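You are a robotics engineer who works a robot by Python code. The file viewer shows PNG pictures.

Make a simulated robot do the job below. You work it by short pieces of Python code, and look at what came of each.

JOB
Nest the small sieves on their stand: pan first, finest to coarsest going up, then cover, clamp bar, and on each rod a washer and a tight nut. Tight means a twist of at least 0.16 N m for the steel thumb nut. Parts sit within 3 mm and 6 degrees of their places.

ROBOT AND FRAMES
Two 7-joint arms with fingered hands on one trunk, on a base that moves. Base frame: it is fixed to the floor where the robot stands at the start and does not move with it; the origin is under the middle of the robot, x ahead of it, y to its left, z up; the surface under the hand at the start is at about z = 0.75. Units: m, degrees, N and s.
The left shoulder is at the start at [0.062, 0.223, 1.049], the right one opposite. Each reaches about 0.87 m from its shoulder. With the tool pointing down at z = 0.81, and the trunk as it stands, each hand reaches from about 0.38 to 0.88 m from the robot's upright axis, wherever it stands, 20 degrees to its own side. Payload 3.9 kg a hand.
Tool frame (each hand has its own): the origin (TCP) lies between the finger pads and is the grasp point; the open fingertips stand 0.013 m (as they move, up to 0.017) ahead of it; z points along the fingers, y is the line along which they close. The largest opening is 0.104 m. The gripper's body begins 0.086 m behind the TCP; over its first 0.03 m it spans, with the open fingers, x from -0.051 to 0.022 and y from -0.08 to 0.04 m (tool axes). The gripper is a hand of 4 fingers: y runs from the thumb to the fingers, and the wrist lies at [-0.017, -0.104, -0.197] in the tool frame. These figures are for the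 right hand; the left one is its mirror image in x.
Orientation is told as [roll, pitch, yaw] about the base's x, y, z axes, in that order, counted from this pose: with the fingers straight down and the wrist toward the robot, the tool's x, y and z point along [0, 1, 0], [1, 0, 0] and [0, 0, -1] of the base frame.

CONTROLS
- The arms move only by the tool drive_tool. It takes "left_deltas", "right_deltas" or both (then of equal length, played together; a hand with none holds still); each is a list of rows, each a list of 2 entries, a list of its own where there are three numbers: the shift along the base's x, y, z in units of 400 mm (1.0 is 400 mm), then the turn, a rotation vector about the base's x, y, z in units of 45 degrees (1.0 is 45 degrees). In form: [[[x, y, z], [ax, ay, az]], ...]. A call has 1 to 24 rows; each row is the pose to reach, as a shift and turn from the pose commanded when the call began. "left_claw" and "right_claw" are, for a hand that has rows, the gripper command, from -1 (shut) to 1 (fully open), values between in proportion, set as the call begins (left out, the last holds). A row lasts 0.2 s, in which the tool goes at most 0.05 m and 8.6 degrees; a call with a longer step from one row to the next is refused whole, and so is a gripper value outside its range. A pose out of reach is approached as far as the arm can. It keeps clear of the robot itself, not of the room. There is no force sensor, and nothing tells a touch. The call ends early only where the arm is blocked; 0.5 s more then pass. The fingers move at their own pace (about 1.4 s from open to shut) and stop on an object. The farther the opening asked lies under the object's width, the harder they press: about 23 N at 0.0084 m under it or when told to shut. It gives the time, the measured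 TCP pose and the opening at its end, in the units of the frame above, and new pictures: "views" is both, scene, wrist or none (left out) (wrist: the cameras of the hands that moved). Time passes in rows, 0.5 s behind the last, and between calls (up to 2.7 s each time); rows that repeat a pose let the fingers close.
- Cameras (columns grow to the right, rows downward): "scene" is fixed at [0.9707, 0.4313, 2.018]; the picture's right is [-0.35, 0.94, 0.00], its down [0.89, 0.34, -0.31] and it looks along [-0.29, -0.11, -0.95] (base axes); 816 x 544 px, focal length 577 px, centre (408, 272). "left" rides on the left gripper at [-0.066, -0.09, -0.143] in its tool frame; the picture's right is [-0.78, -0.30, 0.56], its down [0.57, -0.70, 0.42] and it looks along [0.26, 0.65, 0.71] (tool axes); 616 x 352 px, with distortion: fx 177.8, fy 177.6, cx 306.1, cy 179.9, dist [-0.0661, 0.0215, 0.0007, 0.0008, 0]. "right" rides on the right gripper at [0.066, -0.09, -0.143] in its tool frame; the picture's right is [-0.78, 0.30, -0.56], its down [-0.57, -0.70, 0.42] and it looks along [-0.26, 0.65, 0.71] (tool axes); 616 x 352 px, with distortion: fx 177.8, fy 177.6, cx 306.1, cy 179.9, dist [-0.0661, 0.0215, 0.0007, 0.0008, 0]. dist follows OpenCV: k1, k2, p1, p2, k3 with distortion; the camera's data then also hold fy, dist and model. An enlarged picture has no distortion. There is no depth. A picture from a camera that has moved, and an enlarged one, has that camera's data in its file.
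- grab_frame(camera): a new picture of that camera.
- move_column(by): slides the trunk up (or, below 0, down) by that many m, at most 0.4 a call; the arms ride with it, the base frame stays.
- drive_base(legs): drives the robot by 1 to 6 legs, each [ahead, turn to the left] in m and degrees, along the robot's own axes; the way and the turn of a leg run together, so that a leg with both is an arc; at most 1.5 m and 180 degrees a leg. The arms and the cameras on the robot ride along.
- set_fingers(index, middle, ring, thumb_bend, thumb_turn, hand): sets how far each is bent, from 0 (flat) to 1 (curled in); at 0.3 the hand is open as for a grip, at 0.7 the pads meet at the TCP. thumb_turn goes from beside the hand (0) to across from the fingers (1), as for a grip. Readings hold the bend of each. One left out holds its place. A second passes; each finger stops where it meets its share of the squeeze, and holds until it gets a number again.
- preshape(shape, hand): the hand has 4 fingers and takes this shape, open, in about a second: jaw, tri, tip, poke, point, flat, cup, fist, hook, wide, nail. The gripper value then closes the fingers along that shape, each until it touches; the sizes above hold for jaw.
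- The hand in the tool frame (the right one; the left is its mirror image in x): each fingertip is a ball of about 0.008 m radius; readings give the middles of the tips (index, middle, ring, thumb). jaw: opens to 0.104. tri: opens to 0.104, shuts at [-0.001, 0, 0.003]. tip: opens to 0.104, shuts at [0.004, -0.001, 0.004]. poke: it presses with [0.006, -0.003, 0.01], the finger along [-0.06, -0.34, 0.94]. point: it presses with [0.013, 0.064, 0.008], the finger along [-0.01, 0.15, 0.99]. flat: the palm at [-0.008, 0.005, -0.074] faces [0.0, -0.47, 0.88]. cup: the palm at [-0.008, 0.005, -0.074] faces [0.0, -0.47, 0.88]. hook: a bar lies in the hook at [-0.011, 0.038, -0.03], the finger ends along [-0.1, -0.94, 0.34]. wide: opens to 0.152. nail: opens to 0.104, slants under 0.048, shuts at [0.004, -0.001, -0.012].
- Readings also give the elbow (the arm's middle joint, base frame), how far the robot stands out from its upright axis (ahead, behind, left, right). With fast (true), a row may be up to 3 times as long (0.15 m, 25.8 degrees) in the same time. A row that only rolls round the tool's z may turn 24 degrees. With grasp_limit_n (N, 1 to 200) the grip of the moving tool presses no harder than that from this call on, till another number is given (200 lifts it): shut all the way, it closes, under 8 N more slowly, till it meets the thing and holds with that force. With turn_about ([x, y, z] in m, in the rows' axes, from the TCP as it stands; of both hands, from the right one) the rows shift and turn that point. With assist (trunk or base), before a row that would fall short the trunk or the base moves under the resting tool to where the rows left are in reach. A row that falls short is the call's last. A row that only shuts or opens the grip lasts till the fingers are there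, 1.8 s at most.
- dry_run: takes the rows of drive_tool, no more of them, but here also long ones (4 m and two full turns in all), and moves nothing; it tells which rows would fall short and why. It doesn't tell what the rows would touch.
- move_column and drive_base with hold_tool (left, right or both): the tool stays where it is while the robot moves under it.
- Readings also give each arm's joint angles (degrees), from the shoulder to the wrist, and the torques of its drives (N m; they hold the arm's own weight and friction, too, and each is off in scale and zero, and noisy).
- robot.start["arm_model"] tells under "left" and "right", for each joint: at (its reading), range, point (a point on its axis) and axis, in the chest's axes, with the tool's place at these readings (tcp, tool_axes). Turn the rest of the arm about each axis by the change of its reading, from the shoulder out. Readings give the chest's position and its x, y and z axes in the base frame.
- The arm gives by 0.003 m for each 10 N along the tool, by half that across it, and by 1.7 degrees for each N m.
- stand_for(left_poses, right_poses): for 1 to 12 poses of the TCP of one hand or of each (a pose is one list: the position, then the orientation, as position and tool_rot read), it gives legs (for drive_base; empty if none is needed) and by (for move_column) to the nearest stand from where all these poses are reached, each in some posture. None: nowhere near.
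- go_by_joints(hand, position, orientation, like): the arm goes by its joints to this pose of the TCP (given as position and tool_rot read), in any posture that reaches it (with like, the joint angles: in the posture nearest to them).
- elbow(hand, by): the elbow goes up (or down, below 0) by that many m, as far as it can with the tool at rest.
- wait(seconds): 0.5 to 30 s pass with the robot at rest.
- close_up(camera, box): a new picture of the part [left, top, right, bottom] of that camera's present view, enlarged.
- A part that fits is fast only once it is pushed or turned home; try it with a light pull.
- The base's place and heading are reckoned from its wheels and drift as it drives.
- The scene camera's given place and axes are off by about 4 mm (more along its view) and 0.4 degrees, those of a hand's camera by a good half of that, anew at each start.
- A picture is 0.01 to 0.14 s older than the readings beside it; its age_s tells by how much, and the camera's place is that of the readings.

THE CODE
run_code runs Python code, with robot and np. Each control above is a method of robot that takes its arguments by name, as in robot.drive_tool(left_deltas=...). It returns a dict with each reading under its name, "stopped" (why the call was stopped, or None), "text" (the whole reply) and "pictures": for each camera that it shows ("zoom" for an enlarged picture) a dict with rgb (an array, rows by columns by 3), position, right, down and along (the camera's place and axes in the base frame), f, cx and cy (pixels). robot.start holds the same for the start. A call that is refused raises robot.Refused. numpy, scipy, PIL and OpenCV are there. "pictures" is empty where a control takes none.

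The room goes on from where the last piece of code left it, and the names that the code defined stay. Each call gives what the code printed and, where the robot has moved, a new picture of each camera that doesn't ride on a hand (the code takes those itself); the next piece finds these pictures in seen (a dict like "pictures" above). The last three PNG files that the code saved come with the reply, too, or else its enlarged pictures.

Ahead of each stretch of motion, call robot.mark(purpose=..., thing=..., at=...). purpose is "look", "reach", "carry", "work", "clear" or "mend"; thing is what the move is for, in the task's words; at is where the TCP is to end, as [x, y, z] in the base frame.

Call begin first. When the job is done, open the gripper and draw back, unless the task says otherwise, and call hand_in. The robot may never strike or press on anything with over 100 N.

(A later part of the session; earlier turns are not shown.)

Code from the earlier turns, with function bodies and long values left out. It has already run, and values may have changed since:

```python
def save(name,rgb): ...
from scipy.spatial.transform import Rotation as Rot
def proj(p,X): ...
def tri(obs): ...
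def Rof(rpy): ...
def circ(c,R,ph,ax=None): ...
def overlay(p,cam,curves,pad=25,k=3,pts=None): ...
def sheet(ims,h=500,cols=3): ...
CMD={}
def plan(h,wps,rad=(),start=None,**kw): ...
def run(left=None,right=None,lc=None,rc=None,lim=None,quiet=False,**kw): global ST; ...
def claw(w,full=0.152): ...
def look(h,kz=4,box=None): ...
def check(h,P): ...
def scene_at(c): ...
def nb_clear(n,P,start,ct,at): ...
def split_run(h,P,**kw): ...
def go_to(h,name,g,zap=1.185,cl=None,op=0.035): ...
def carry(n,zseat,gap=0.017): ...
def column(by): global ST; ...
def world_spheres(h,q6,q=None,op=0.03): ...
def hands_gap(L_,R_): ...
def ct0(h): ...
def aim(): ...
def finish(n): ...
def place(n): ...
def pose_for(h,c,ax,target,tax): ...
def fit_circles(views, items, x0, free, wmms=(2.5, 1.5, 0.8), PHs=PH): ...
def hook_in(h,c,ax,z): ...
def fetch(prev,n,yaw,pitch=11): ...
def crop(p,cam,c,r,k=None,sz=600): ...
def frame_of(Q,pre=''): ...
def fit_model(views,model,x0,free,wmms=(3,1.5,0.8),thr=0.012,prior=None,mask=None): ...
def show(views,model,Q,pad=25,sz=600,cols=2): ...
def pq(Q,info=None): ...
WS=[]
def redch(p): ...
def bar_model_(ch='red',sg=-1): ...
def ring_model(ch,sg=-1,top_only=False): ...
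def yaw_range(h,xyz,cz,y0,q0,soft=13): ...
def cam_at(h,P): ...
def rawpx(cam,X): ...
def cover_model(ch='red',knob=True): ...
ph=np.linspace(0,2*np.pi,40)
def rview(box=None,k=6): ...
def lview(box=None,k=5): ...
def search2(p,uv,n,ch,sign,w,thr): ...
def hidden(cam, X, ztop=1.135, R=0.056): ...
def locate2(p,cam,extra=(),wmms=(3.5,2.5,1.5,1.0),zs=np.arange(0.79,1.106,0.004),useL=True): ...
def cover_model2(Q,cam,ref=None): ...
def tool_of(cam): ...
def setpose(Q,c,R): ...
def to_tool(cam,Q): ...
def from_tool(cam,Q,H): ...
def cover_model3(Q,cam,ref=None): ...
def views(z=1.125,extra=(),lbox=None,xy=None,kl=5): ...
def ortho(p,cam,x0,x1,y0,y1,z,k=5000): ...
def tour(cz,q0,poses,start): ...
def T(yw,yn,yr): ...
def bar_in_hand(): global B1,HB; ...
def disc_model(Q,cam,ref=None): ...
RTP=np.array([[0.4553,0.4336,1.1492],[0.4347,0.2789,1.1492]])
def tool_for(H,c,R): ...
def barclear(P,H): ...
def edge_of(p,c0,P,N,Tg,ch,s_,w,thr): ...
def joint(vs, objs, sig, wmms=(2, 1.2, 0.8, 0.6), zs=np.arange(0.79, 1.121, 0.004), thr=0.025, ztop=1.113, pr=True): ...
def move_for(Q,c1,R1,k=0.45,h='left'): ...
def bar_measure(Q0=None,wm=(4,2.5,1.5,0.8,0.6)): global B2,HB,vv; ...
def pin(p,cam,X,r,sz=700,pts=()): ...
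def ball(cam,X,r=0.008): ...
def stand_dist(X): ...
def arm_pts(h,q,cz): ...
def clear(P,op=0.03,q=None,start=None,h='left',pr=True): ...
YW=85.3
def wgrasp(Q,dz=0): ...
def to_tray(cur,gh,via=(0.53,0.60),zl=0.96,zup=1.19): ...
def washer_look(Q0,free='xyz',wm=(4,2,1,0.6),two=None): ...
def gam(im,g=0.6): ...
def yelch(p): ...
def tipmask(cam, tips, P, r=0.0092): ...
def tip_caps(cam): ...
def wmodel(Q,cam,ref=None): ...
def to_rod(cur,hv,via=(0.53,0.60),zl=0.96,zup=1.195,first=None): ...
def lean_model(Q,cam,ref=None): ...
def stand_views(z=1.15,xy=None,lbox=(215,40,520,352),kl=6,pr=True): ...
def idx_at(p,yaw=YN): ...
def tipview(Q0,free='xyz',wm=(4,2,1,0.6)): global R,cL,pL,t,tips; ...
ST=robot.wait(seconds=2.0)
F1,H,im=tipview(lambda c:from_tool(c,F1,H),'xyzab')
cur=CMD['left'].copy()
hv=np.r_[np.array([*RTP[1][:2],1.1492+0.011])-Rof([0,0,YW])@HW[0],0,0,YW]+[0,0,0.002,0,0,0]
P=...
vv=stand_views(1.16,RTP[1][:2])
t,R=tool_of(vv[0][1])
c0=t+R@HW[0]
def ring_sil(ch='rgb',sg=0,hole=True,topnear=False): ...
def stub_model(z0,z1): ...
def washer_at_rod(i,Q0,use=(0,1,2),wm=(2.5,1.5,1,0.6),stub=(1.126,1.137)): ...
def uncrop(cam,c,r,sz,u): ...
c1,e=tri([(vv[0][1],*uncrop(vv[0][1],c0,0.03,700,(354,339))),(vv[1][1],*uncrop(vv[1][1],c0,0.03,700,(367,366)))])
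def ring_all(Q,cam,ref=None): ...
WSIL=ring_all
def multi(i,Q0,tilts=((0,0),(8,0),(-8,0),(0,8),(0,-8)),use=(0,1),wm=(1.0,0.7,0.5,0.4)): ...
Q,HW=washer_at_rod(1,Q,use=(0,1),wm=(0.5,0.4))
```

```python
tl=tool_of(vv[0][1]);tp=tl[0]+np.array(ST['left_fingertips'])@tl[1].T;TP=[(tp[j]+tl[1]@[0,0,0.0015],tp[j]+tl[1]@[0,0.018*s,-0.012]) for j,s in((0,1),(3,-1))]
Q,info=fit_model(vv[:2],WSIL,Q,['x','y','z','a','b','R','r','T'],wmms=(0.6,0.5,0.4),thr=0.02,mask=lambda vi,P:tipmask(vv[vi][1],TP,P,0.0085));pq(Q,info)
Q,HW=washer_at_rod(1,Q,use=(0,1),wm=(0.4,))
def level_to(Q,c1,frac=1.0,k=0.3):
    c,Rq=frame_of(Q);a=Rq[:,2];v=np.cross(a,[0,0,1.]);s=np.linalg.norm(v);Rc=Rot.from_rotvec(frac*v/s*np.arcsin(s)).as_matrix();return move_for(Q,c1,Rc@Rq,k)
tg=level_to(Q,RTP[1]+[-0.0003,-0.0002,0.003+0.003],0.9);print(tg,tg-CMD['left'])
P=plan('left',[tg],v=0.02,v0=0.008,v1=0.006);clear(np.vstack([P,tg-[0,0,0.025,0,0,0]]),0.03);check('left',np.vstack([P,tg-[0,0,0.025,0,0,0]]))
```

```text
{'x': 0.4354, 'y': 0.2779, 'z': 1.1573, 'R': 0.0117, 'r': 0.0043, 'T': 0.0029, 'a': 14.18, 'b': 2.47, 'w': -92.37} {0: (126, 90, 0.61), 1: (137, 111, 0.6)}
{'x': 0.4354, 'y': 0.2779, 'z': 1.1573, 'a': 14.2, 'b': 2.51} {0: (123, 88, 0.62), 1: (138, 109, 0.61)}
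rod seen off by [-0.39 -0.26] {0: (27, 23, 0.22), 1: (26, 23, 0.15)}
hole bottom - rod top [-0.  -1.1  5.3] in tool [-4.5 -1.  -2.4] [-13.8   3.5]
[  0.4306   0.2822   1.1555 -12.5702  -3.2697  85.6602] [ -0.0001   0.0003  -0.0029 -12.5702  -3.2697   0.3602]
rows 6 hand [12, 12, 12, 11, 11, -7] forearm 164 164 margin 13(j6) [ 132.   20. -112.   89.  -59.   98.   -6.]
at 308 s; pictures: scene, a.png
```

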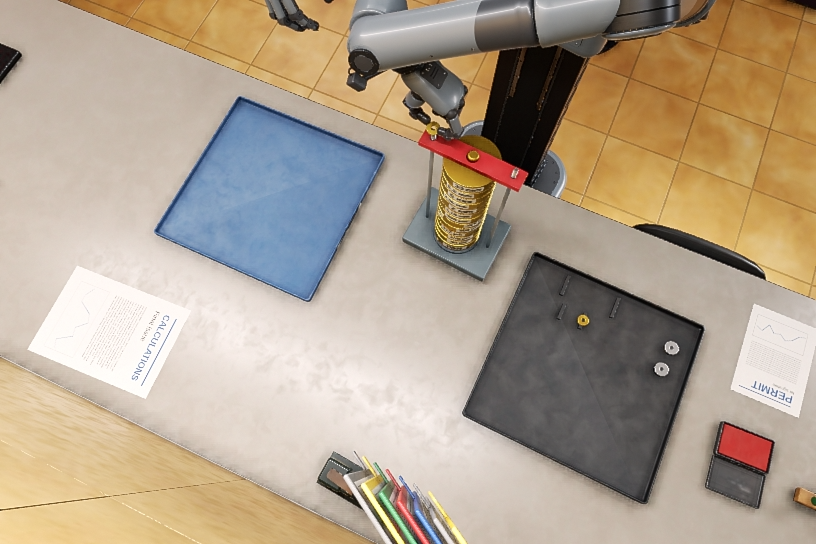

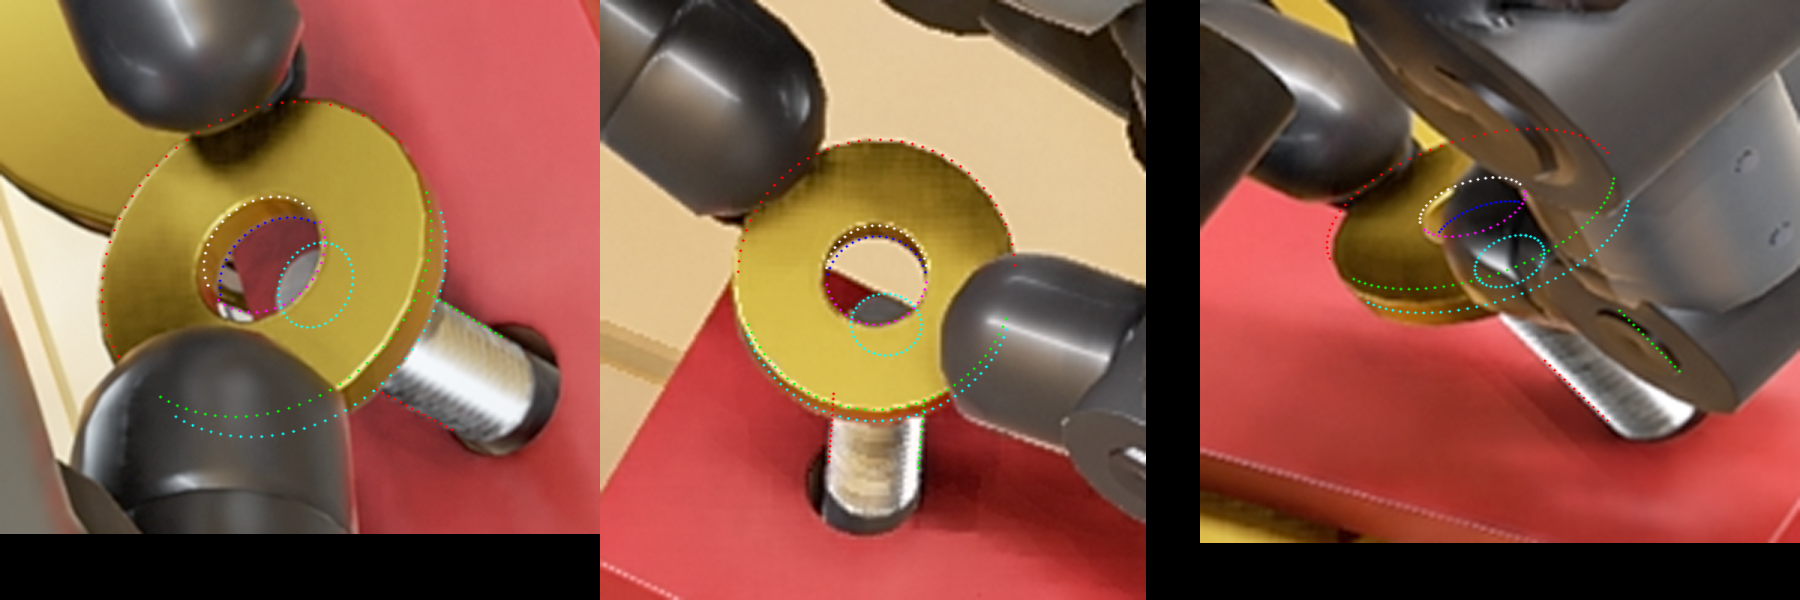

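```python
Q=dict(Q,a=np.radians(9.5),b=0.,x=0.4352,y=0.2778,R=0.0118,r=0.0043,T=0.003);HW=to_tool(vv[0][1],Q)
tg=level_to(Q,RTP[1]+[-0.0003,-0.0002,0.003+0.0035],1.0);print(tg-CMD['left'])
run(left=plan('left',[tg],v=0.02,v0=0.008,v1=0.006))
vv=stand_views(1.16,RTP[1][:2])
Q=from_tool(vv[0][1],Q,HW);print('predicted',np.round(1000*(frame_of(Q)[0]-RTP[1]),1),np.degrees([Q['a'],Q['b']]).round(1))
Q,HW2=washer_at_rod(1,Q,use=(0,1,2),wm=(0.7,0.5,0.4))
```

```text
[-0.0001  0.0003 -0.0023 -9.4686 -0.7749  0.0642]
left at [ 0.4314  0.2791  1.1537 -9.5    -1.1    85.2   ] err mm [ 0.9 -3.1 -2.4] deg [-0.  -0.3 -0.2] open 0.014 q [132.2, 23.9, -109.5, 88.9, -58.1, 99.9, -9.6] elb [0.3558, 0.4877, 1.4844]
t 308.9 chest [0.0241, 0.3831, 1.2708] stopped None
{(0, 0): (156, 118, 0.49), (0, 2): (88, 58, 0.57), (1, 0): (23, 6, 1.7), (1, 2): (5, 3, 0.58), (2, 0): (11, 2, 2.66), (2, 2): (11, 4, 1.79)} {0: ([-0.8, 0.8, -1.2], [0.05, -0.09, -0.0], [('R', 37)]), 2: ([-2.8, -1.6, 0.3], [0.12, -0.14, -0.42], [('R', 59)])}
predicted [-0.4 -0.8  6.9] [-0.1 -0.4]
{'x': 0.4343, 'y': 0.2776, 'z': 1.1567, 'a': 1.39, 'b': 1.64} {0: (132, 113, 0.31), 1: (150, 129, 0.34), 2: (47, 41, 0.49)}
rod seen off by [-0.25 -0.22] {0: (21, 13, 0.42), 1: (26, 26, 0.14)}
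hole bottom - rod top [-0.4 -1.4  4.5] in tool [-4.5 -1.5 -2.9] [-10.6   2.8]
at 309 s; pictures: scene, a.png
```

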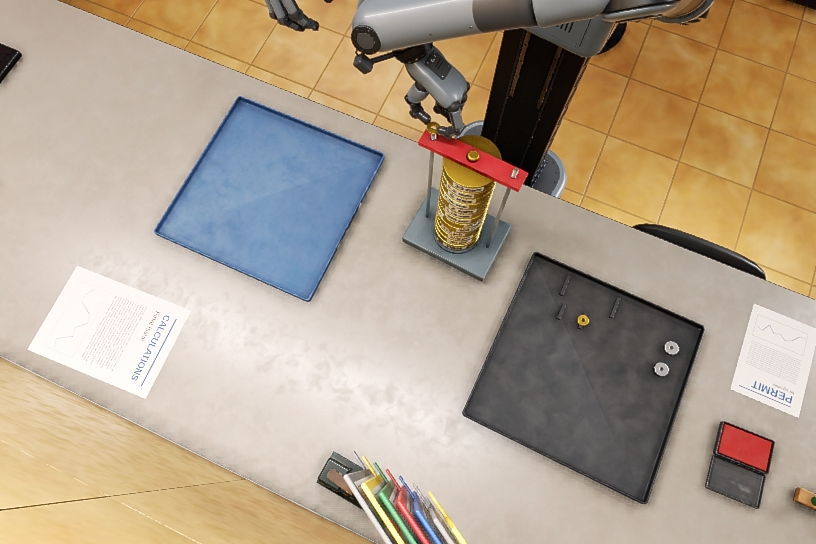

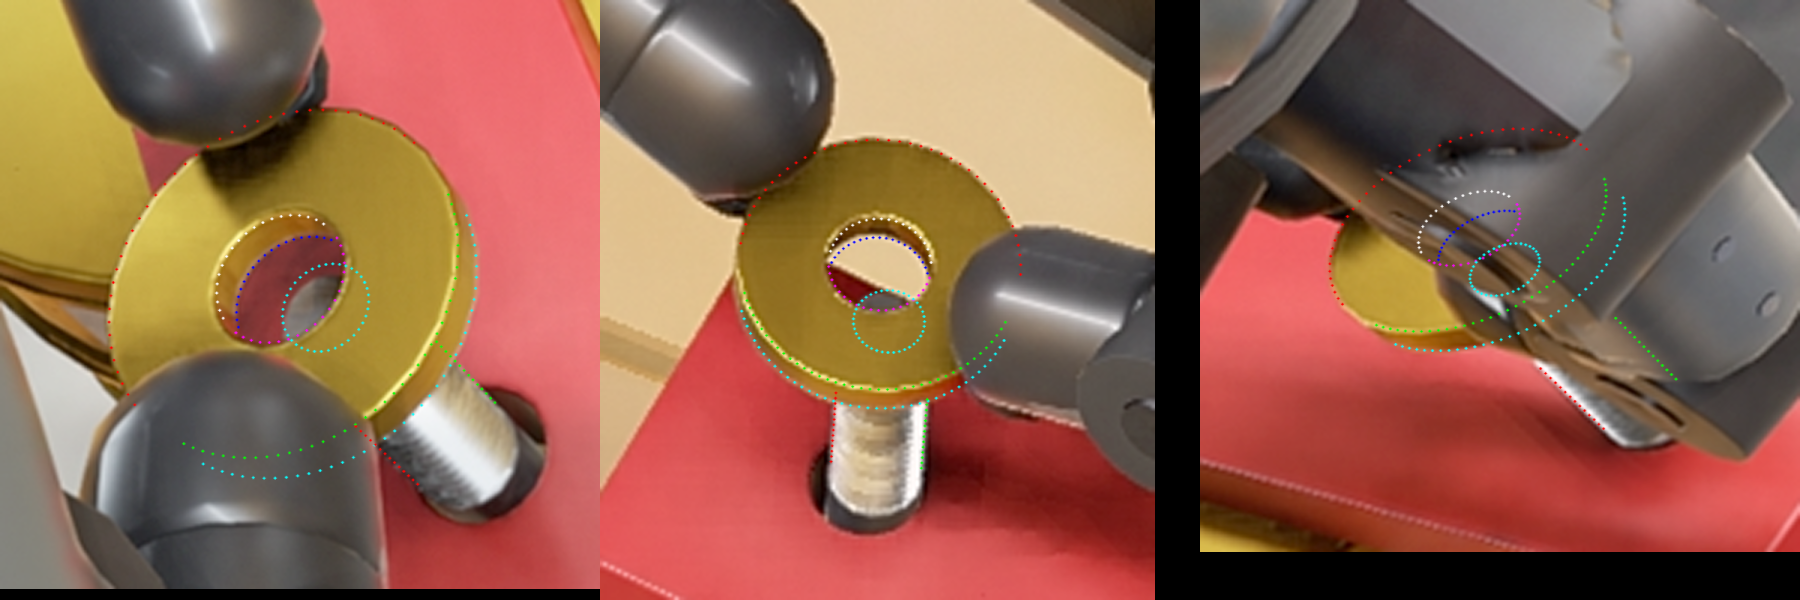

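```python
HW=HW2;cur=CMD['left'].copy();tg=cur+[0.0,0.0007,-0.0031,0,0,0]
run(left=[(cur+tg)/2,tg])
def w_meas(i):
    global vv,Q,HW
    vv=stand_views(1.16,RTP[i][:2],pr=False);Q=from_tool(vv[0][1],Q,HW);print('predicted',np.round(1000*(frame_of(Q)[0]-RTP[i]),1),np.degrees([Q['a'],Q['b']]).round(1))
    Q,HW=washer_at_rod(i,Q,use=(0,1),wm=(0.7,0.5,0.4),stub=(1.126,1.134))
w_meas(1)
```

```text
left at [ 0.4299  0.2798  1.1503 -9.4    -1.1    85.2   ] err mm [-0.6 -3.1 -2.7] deg [ 0.1 -0.3 -0.2] open 0.0137 q [131.9, 23.7, -109.6, 89.1, -58.3, 99.6, -9.3] elb [0.358, 0.4884, 1.4858]
t 309.6 chest [0.0243, 0.3831, 1.2708] stopped None
predicted [-0.4 -0.7  3.8] [1.4 1.6]
{'x': 0.434, 'y': 0.2774, 'z': 1.1528, 'a': 1.84, 'b': -0.77} {0: (130, 113, 0.3), 1: (146, 138, 0.29)}
rod seen off by [-0.26 -0.22] {0: (20, 8, 1.35), 1: (26, 25, 0.15)}
hole bottom - rod top [-0.8 -1.4  0.6] in tool [-4.2 -2.4 -2.8] [-11.3   0.5]
at 310 s; pictures: scene, a.png
```

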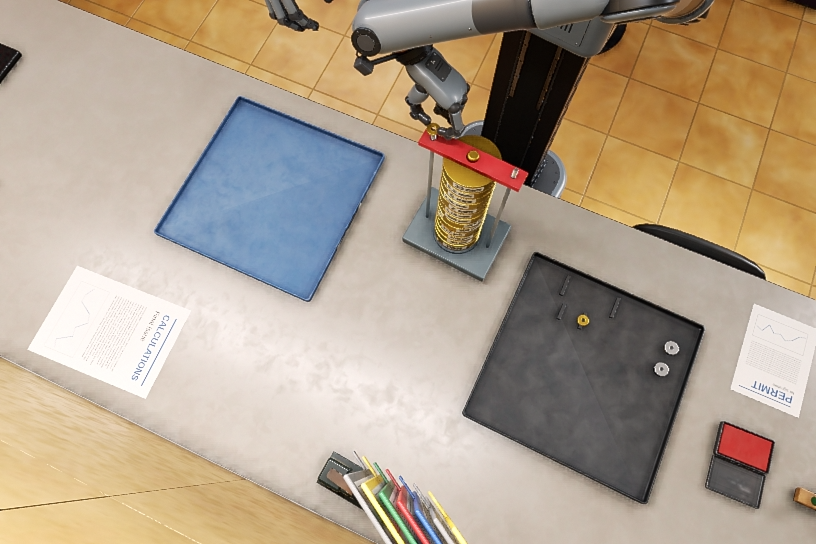

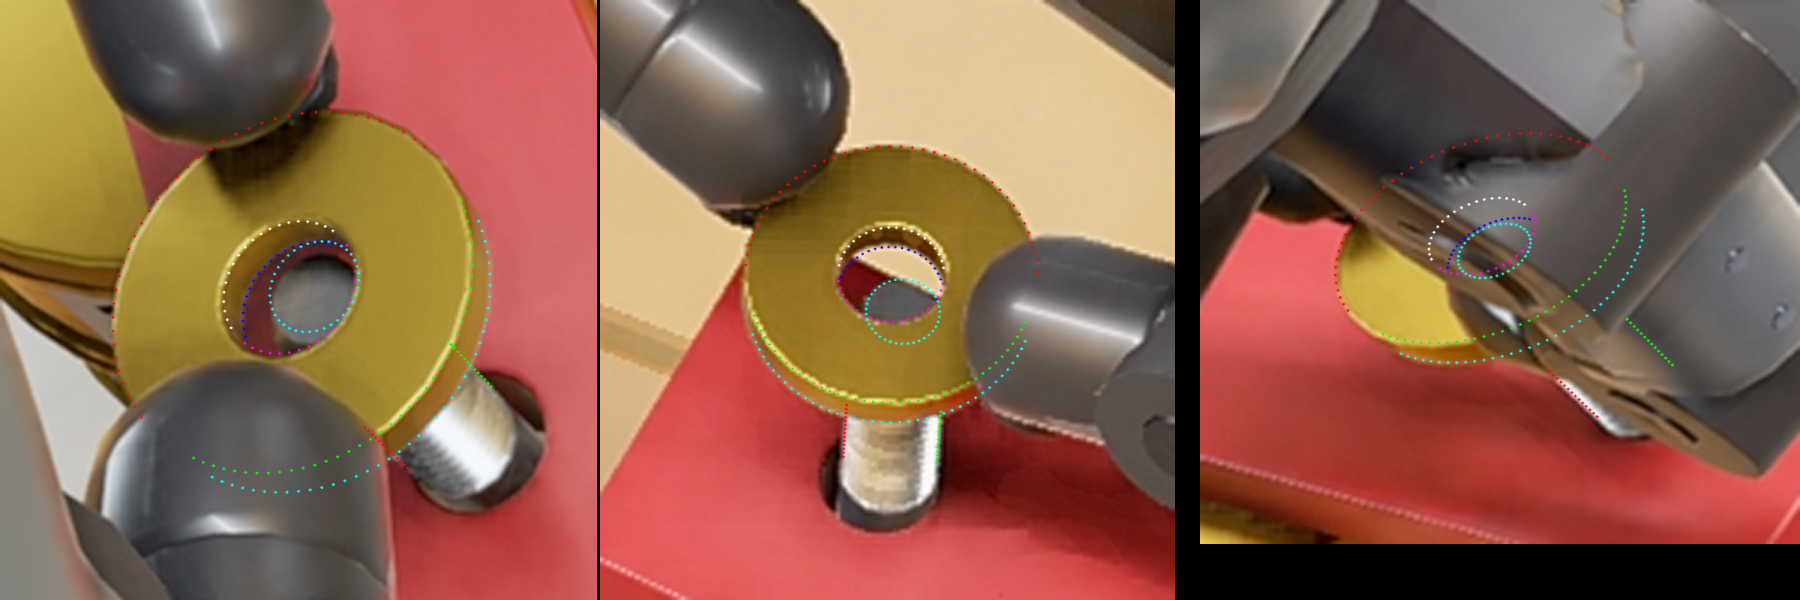

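```python
cur=CMD['left'].copy();a=cur+[0.0005,0.0014,0,0,0,0]
run(left=[a,a+[0,0,-0.0008,0,0,0],a+[0,0,-0.002,0,0,0],a+[0,0,-0.0032,0,0,0]])
w_meas(1)
```

```text
left at [ 0.4312  0.283   1.146  -9.4    -1.1    85.2   ] err mm [ 0.2 -1.3 -3.8] deg [ 0.1 -0.3 -0.2] open 0.0137 q [132.6, 23.7, -110.6, 89.5, -57.6, 98.7, -9.6] elb [0.3537, 0.4874, 1.4856]
t 310.7 chest [0.0248, 0.3839, 1.27] stopped None
predicted [-0.1  0.6  0.6] [ 1.9 -0.7]
{'x': 0.4346, 'y': 0.2793, 'z': 1.1501, 'a': 0.62, 'b': -0.52} {0: (118, 107, 0.35), 1: (145, 138, 0.31)}
rod seen off by [-0.15 -0.24] {0: (14, 8, 0.5), 1: (16, 14, 0.31)}
hole bottom - rod top [-0.1  0.4 -2.1] in tool [-4.3 -2.5 -3.1] [-10.    0.6]
at 311 s; pictures: scene, a.png
```

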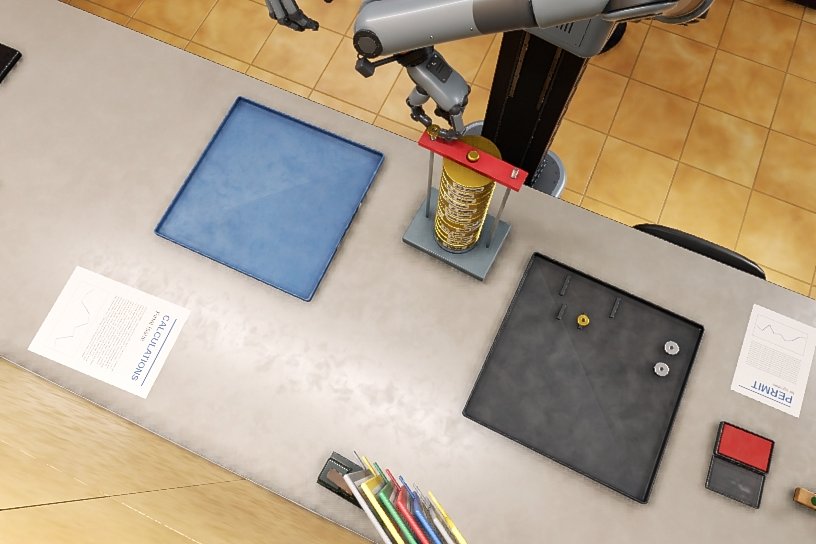

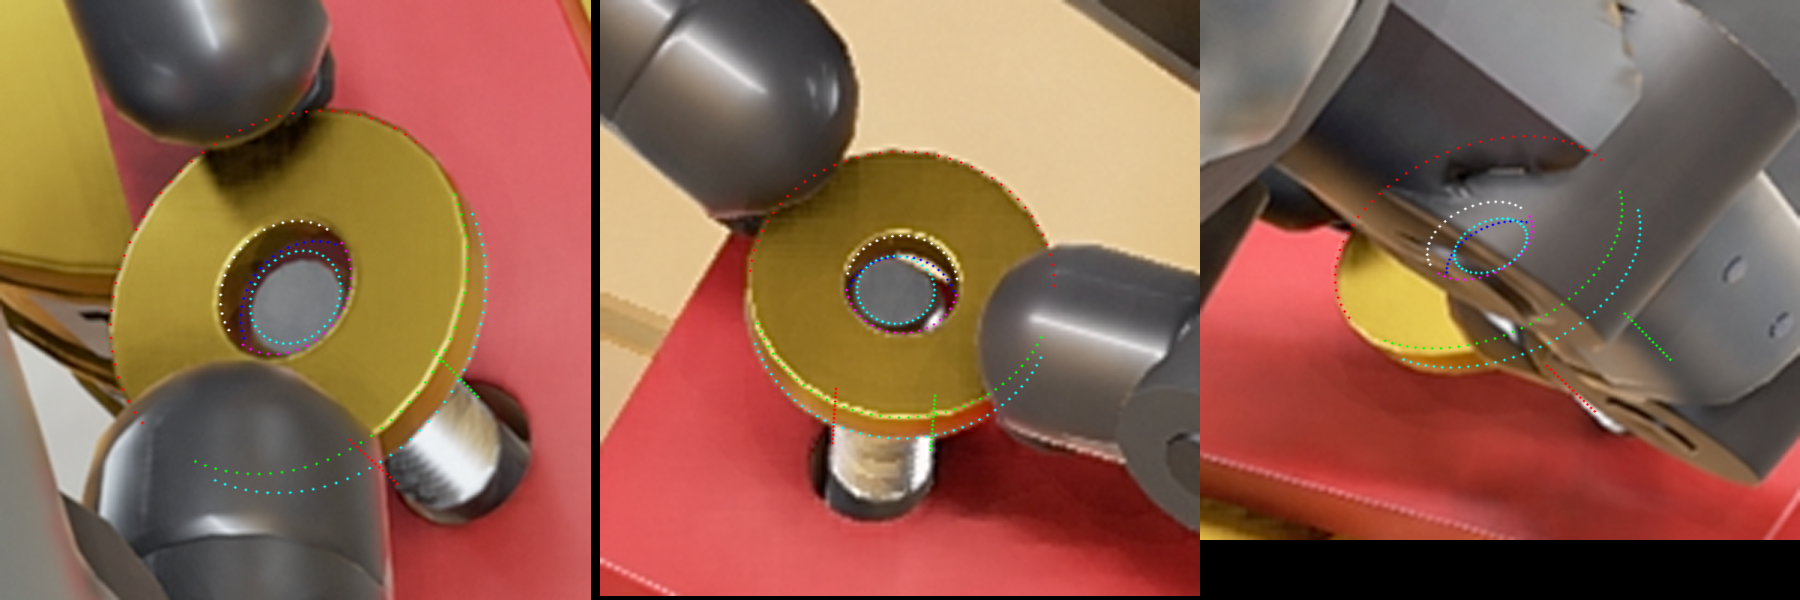

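```python
cur=CMD['left'].copy();a=cur+[0.0,-0.0007,0,0,0,0]
run(left=[a+[0,0,dz,0,0,0] for dz in(-0.0015,-0.004,-0.008,-0.012,-0.016,-0.0195)])
vv=stand_views(1.14,RTP[1][:2],pr=False);t,R=tool_of(vv[0][1]);c0=t+R@HW[0];print(c0,[ST['left_fingertips'][j] for j in(0,3)])
save('a.png',sheet([gam(crop(p,c,c0,0.03,sz=600),0.8) for p,c in vv],600,3))
```

```text
left at [ 0.4314  0.281   1.1286 -9.4    -1.1    85.3   ] err mm [ 0.4 -2.6 -1.7] deg [ 0.1 -0.3 -0.1] open 0.0137 q [131.0, 22.2, -111.2, 89.4, -58.4, 97.1, -8.4] elb [0.3609, 0.4814, 1.4759]
t 312.2 chest [0.0246, 0.3839, 1.27] stopped None
[0.4348 0.2779 1.1315] [[-0.0073, 0.0132, -0.0114], [0.0001, -0.0186, -0.013]]
at 312 s; pictures: scene, a.png
```

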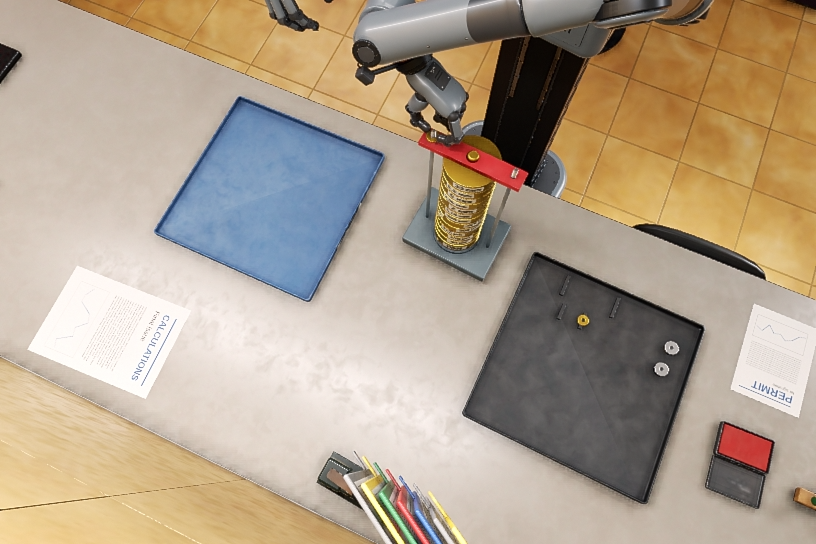

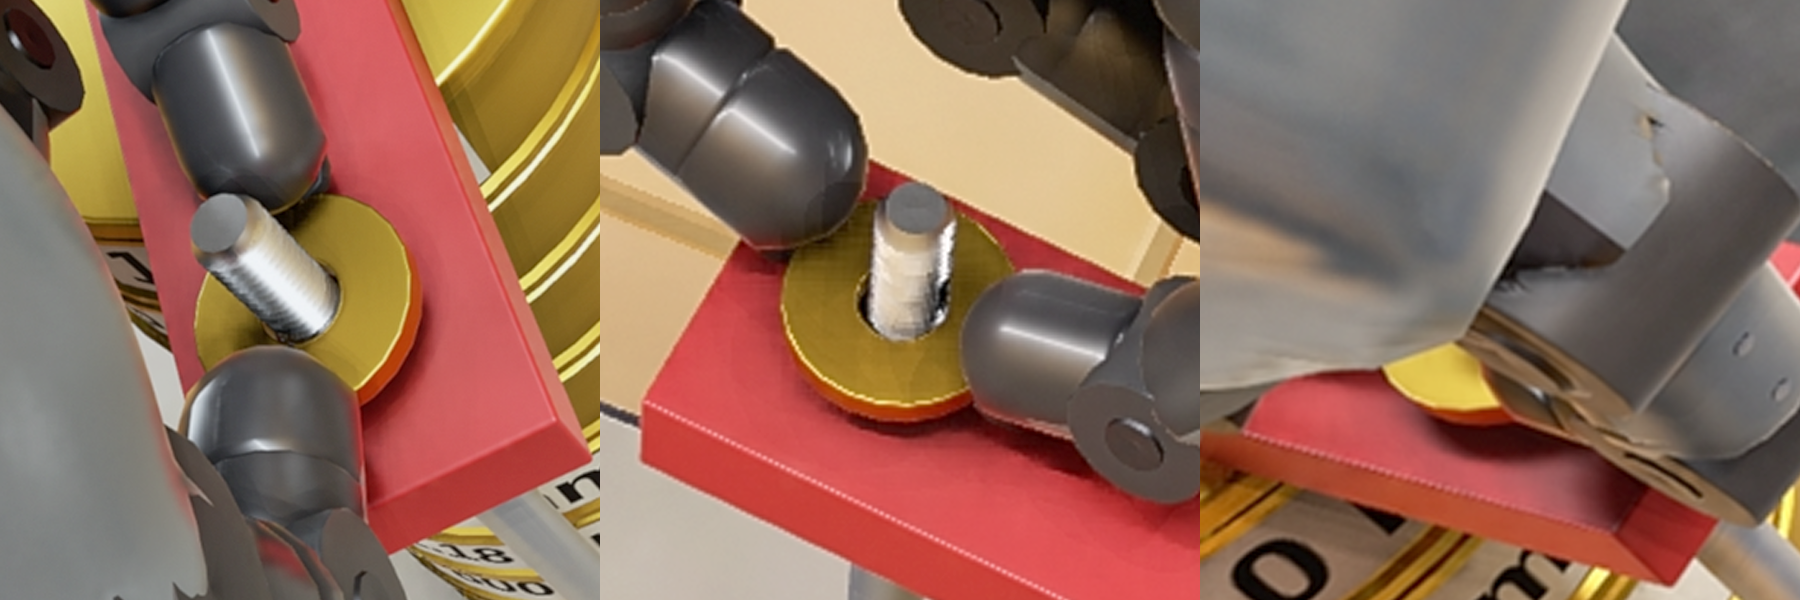

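```python
cur=CMD['left'].copy()
robot.mark(purpose='clear',thing='washer',at=[float(cur[0]),float(cur[1]),1.18])
run(left=[cur],lc=claw(0.034,0.104));print([ST['left_fingertips'][j] for j in(0,3)])
ps,cs=scene_at([*RTP[1][:2],1.13]);pL,cL=look('left',6,[245,110,420,300]);save('a.png',sheet([crop(ps,cs,[*RTP[1][:2],1.127],0.03),crop(pL,cL,[*RTP[1][:2],1.127],0.03)],600,2))
Y2=90.;WT=np.array([-0.0045,-0.0013,-0.005])
g2=np.r_[np.array([WS[1]['x'],WS[1]['y'],0.7625])-Rof([0,0,Y2])@WT,0,0,Y2];gh=g2+[0.001,0.0015,0.020,0,0,0];print(g2)
P=plan('left',[np.r_[cur[:2],1.185,cur[3:]],[0.54,0.50,1.18,0,0,88],np.r_[gh[0]+0.015,gh[1]-0.005,0.95,gh[3:]],gh],[(0.022,0.04),(0.08,0.1),(0.1,0.08)],v0=0.006,acc=0.014,v=0.049)
hd,fd,Qs=clear(np.vstack([P,g2]),0.03);check('left',P);print(P[:8].round(3))
```

```text
left at [ 0.4316  0.2807  1.1288 -9.4    -1.1    85.2   ] err mm [ 0.6 -2.9 -1.5] deg [ 0.1 -0.3 -0.2] open 0.0344 q [131.0, 22.2, -111.2, 89.4, -58.4, 97.1, -8.4] elb [0.3587, 0.4829, 1.477]
t 313.5 chest [0.0248, 0.3838, 1.27] stopped None
[[-0.0095, 0.0242, -0.0119], [-0.0005, -0.0262, -0.0128]]
[ 0.5341  0.6897  0.7575  0.      0.     90.    ]
rows 19 hand [-4, 9, 11, 27, 14, 17, 50, 55, 72, 75, 64, 58, 57, 63, 74, 89, 94, 94, 92] forearm 140 161 margin 12(j3) [  78.   52. -132.   79. -101.   59.  -26.]
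[[ 0.431  0.284  1.143 -9.469 -0.775 85.364]
 [ 0.431  0.284  1.169 -9.437 -0.772 85.373]
 [ 0.446  0.314  1.184 -8.131 -0.665 85.737]
 [ 0.468  0.357  1.183 -6.264 -0.513 86.256]
 [ 0.489  0.4    1.182 -4.393 -0.359 86.777]
 [ 0.511  0.442  1.181 -2.545 -0.208 87.298]
 [ 0.528  0.485  1.168 -1.106 -0.09  87.803]
 [ 0.538  0.524  1.142 -0.286 -0.023 88.249]]
at 314 s; pictures: scene, a.png
```

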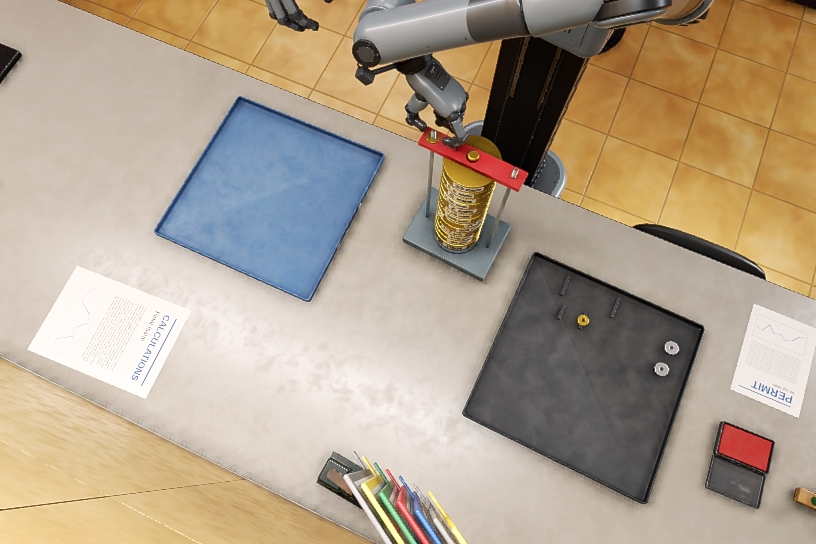

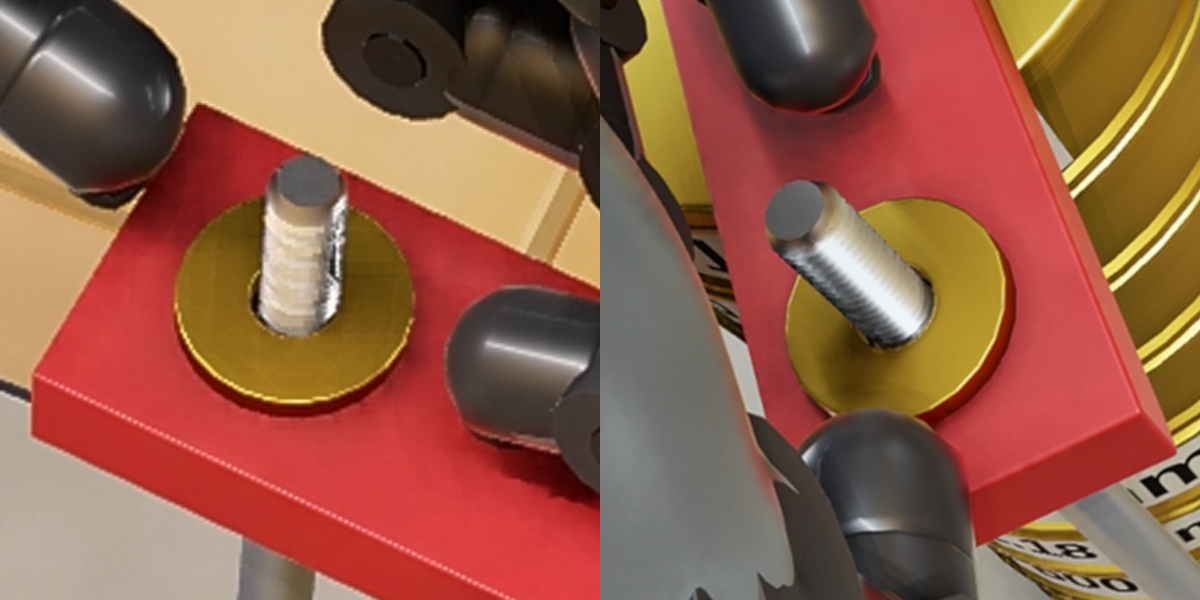

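```python
robot.mark(purpose='reach',thing='washer',at=list(map(float,g2[:3])))
run(left=P)
F2,H,im=tipview(dict(WS[1],R=0.012,r=0.00425,T=0.003));save('a.png',im)
```

```text
left at [ 0.531   0.6898  0.7742  0.1    -0.3    89.9   ] err mm [-4.1 -1.4 -3.3] deg [ 0.1 -0.3 -0.1] open 0.0344 q [75.4, 58.0, -123.6, 82.7, -106.8, 65.5, -27.1] elb [0.4073, 0.7222, 1.2627]
t 317.6 chest [0.0249, 0.384, 1.2701] stopped None
{'x': 0.5377, 'y': 0.6874, 'z': 0.7625, 'a': 0.0, 'b': 0.0} {0: (82, 71, 0.46)}
tcp [0.5318 0.6889 0.7738] in tool [-5.9 -1.6 11.3] [0.1 0.2] [[-0.0095, 0.0242, -0.0119], [-0.0005, -0.0262, -0.0128]] 0.0344
at 318 s; pictures: scene, a.png
```

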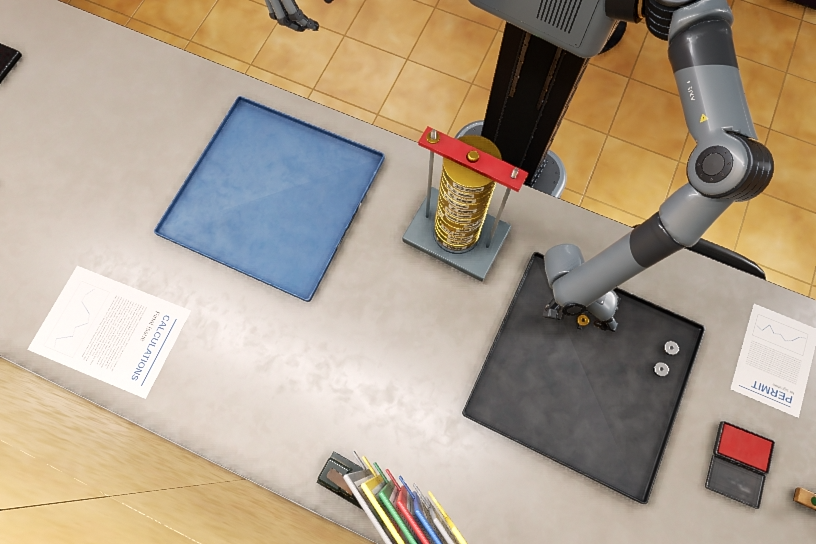

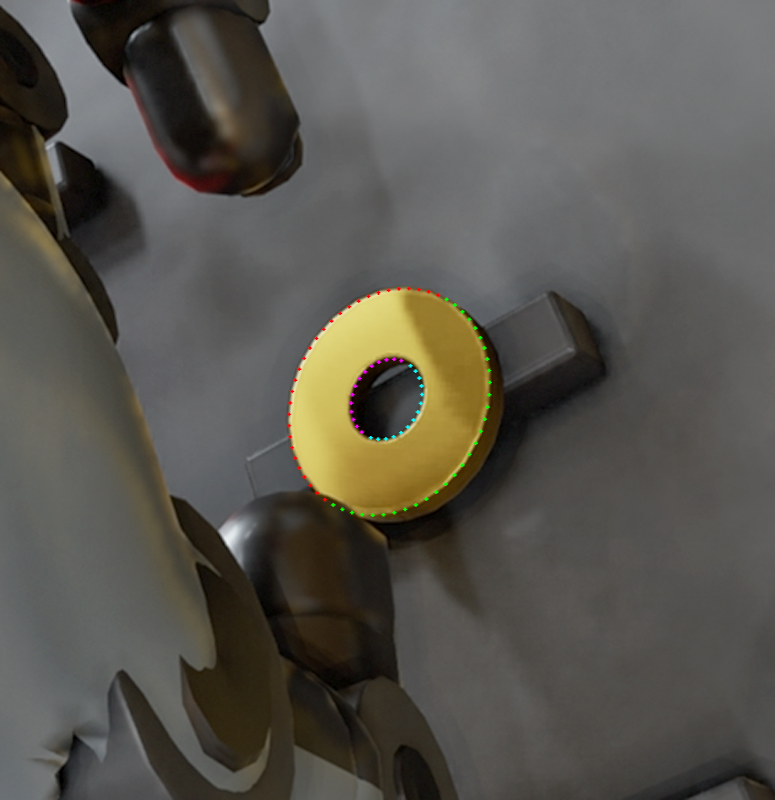

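```python
cur=CMD['left'].copy();g=cur+[0.0003,0.0,-0.0163,0,0,0]
run(left=plan('left',[g],v=0.007,v0=0.004,v1=0.002,acc=0.003))
F2,H,im=tipview(F2);ps,cs=scene_at([WS[1]['x'],WS[1]['y'],0.765])
save('a.png',sheet([im,gam(crop(ps,cs,[WS[1]['x'],WS[1]['y'],0.7625],0.04,sz=800),0.7)],800,2))
```

```text
left at [ 0.534   0.6889  0.7586  0.1    -0.3    89.9   ] err mm [-1.4 -2.3 -2.6] deg [ 0.1 -0.3 -0.1] open 0.0344 q [73.3, 55.8, -123.1, 79.3, -106.7, 64.5, -27.5] elb [0.407, 0.717, 1.2532]
t 318.7 chest [0.0249, 0.384, 1.2701] stopped None
{'x': 0.5377, 'y': 0.6892, 'z': 0.7625, 'a': 0.0, 'b': 0.0} {0: (85, 70, 0.52)}
tcp [0.535  0.6899 0.7589] in tool [-2.7 -0.7 -3.5] [0.1 0.1] [[-0.0095, 0.0242, -0.0119], [-0.0005, -0.0262, -0.0128]] 0.0344
at 319 s; pictures: scene, a.png
```

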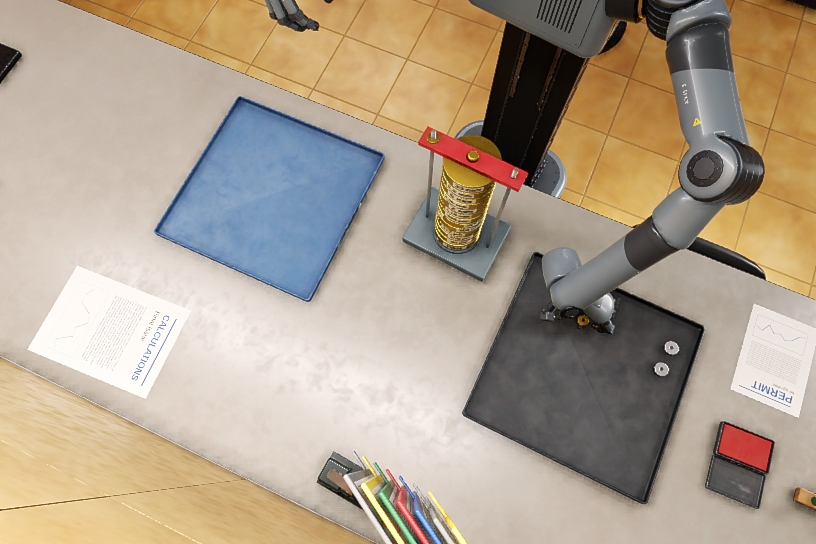

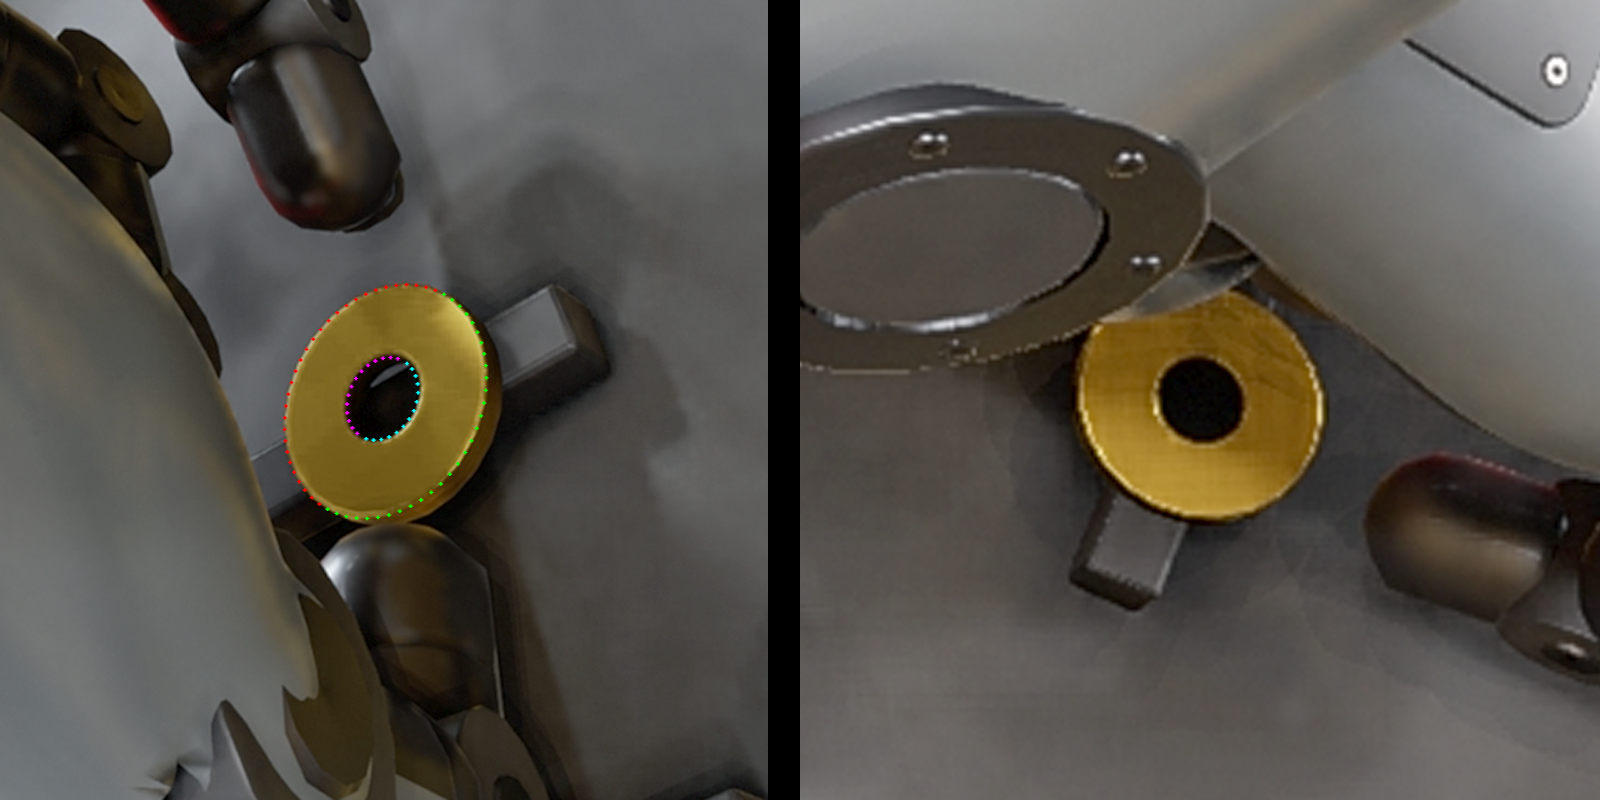

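```python
cur=CMD['left'].copy();g=cur+[-0.0022,0.0006,-0.0017,0,0,0]
run(left=[(cur+g)/2,g])
F2,H,im=tipview(F2);ims=[im]
if abs(H[0][0]+0.0045)<0.0009 and abs(H[0][2]+0.0052)<0.001:
    run(left=[g],lc=-1,lim=5)
    F2,H,im=tipview(F2,'xyzab');ims.append(im)
save('a.png',sheet(ims,800,2))
```

```text
left at [ 0.5324  0.6905  0.7568  0.1    -0.3    89.9   ] err mm [-0.8 -1.3 -2.7] deg [ 0.1 -0.3 -0.1] open 0.0344 q [73.2, 55.9, -123.3, 79.5, -107.0, 64.3, -27.2] elb [0.4066, 0.717, 1.249]
t 319.5 chest [0.0248, 0.384, 1.2701] stopped None
{'x': 0.5379, 'y': 0.6886, 'z': 0.7622, 'a': 0.0, 'b': 0.0} {0: (87, 75, 0.5)}
tcp [0.533  0.6907 0.7573] in tool [-4.9 -2.1 -5. ] [0.1 0.1] [[-0.0095, 0.0242, -0.0119], [-0.0005, -0.0262, -0.0128]] 0.0344
left at [ 0.5325  0.6914  0.7586  0.     -0.3    89.9   ] err mm [-0.7 -0.4 -0.9] deg [ 0.  -0.3 -0.1] open 0.0166 q [73.3, 55.9, -123.3, 79.6, -107.0, 64.4, -27.2] elb [0.4066, 0.717, 1.249]
t 321.0 chest [0.0246, 0.3838, 1.2701] stopped None
{'x': 0.5371, 'y': 0.6869, 'z': 0.7632, 'a': -0.66, 'b': -0.89} {0: (67, 56, 0.29)}
tcp [0.5327 0.6895 0.7588] in tool [-4.4 -2.5 -4.4] [ 0.7 -0.7] [[-0.008, 0.0145, -0.011], [-0.0003, -0.0203, -0.0133]] 0.0166
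at 321 s; pictures: scene, a.png
```

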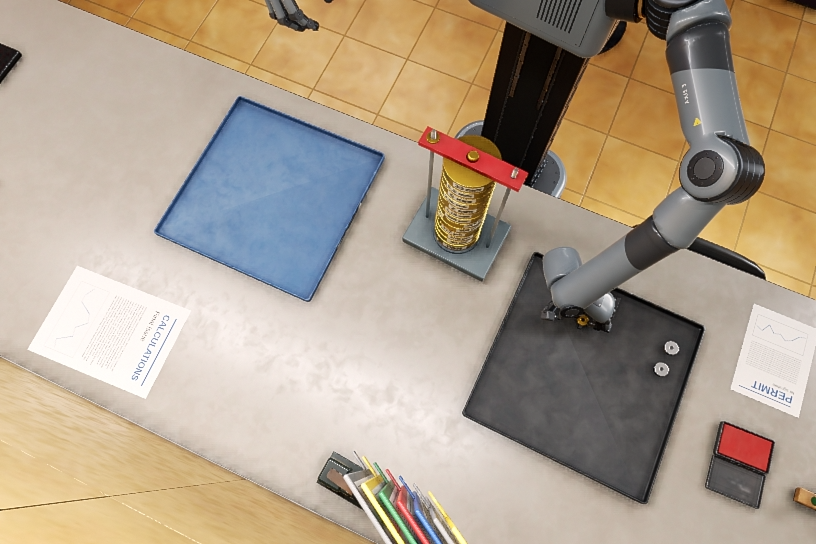

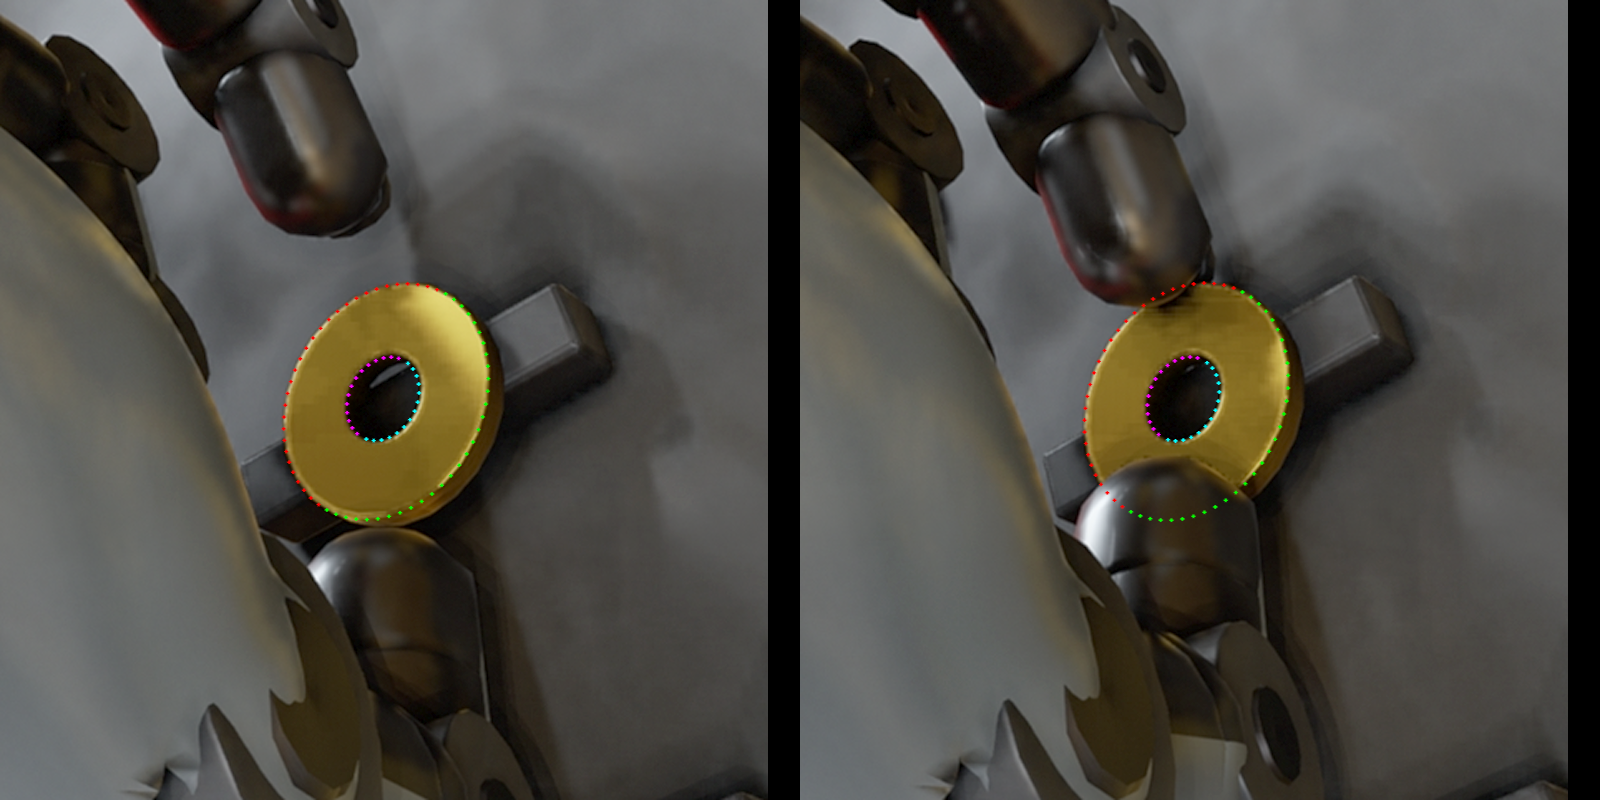

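```python
cur=CMD['left'].copy()
robot.mark(purpose='carry',thing='washer',at=[float(RTP[0][0]),float(RTP[0][1]),1.13])
run(left=[cur+[0,0,dz,0,0,0] for dz in(0.002,0.008,0.016,0.024)])
F2,H,im=tipview(lambda c:from_tool(c,F2,H),'xyzab');save('a.png',im)
```

```text
left at [ 0.5328  0.6903  0.7822  0.1    -0.3    89.9   ] err mm [-0.4 -1.5 -1.3] deg [ 0.1 -0.3 -0.1] open 0.0156 q [76.4, 59.0, -123.6, 83.9, -106.9, 66.1, -27.2] elb [0.4043, 0.7267, 1.27]
t 322.3 chest [0.025, 0.3833, 1.271] stopped None
{'x': 0.5365, 'y': 0.6882, 'z': 0.7861, 'a': -0.97, 'b': -0.6} {0: (68, 48, 0.39)}
tcp [0.5325 0.6903 0.7829] in tool [-4.  -2.1 -3.3] [ 1.  -0.5] [[-0.008, 0.0145, -0.011], [-0.0003, -0.0203, -0.0133]] 0.0156
at 322 s; pictures: scene, a.png
```

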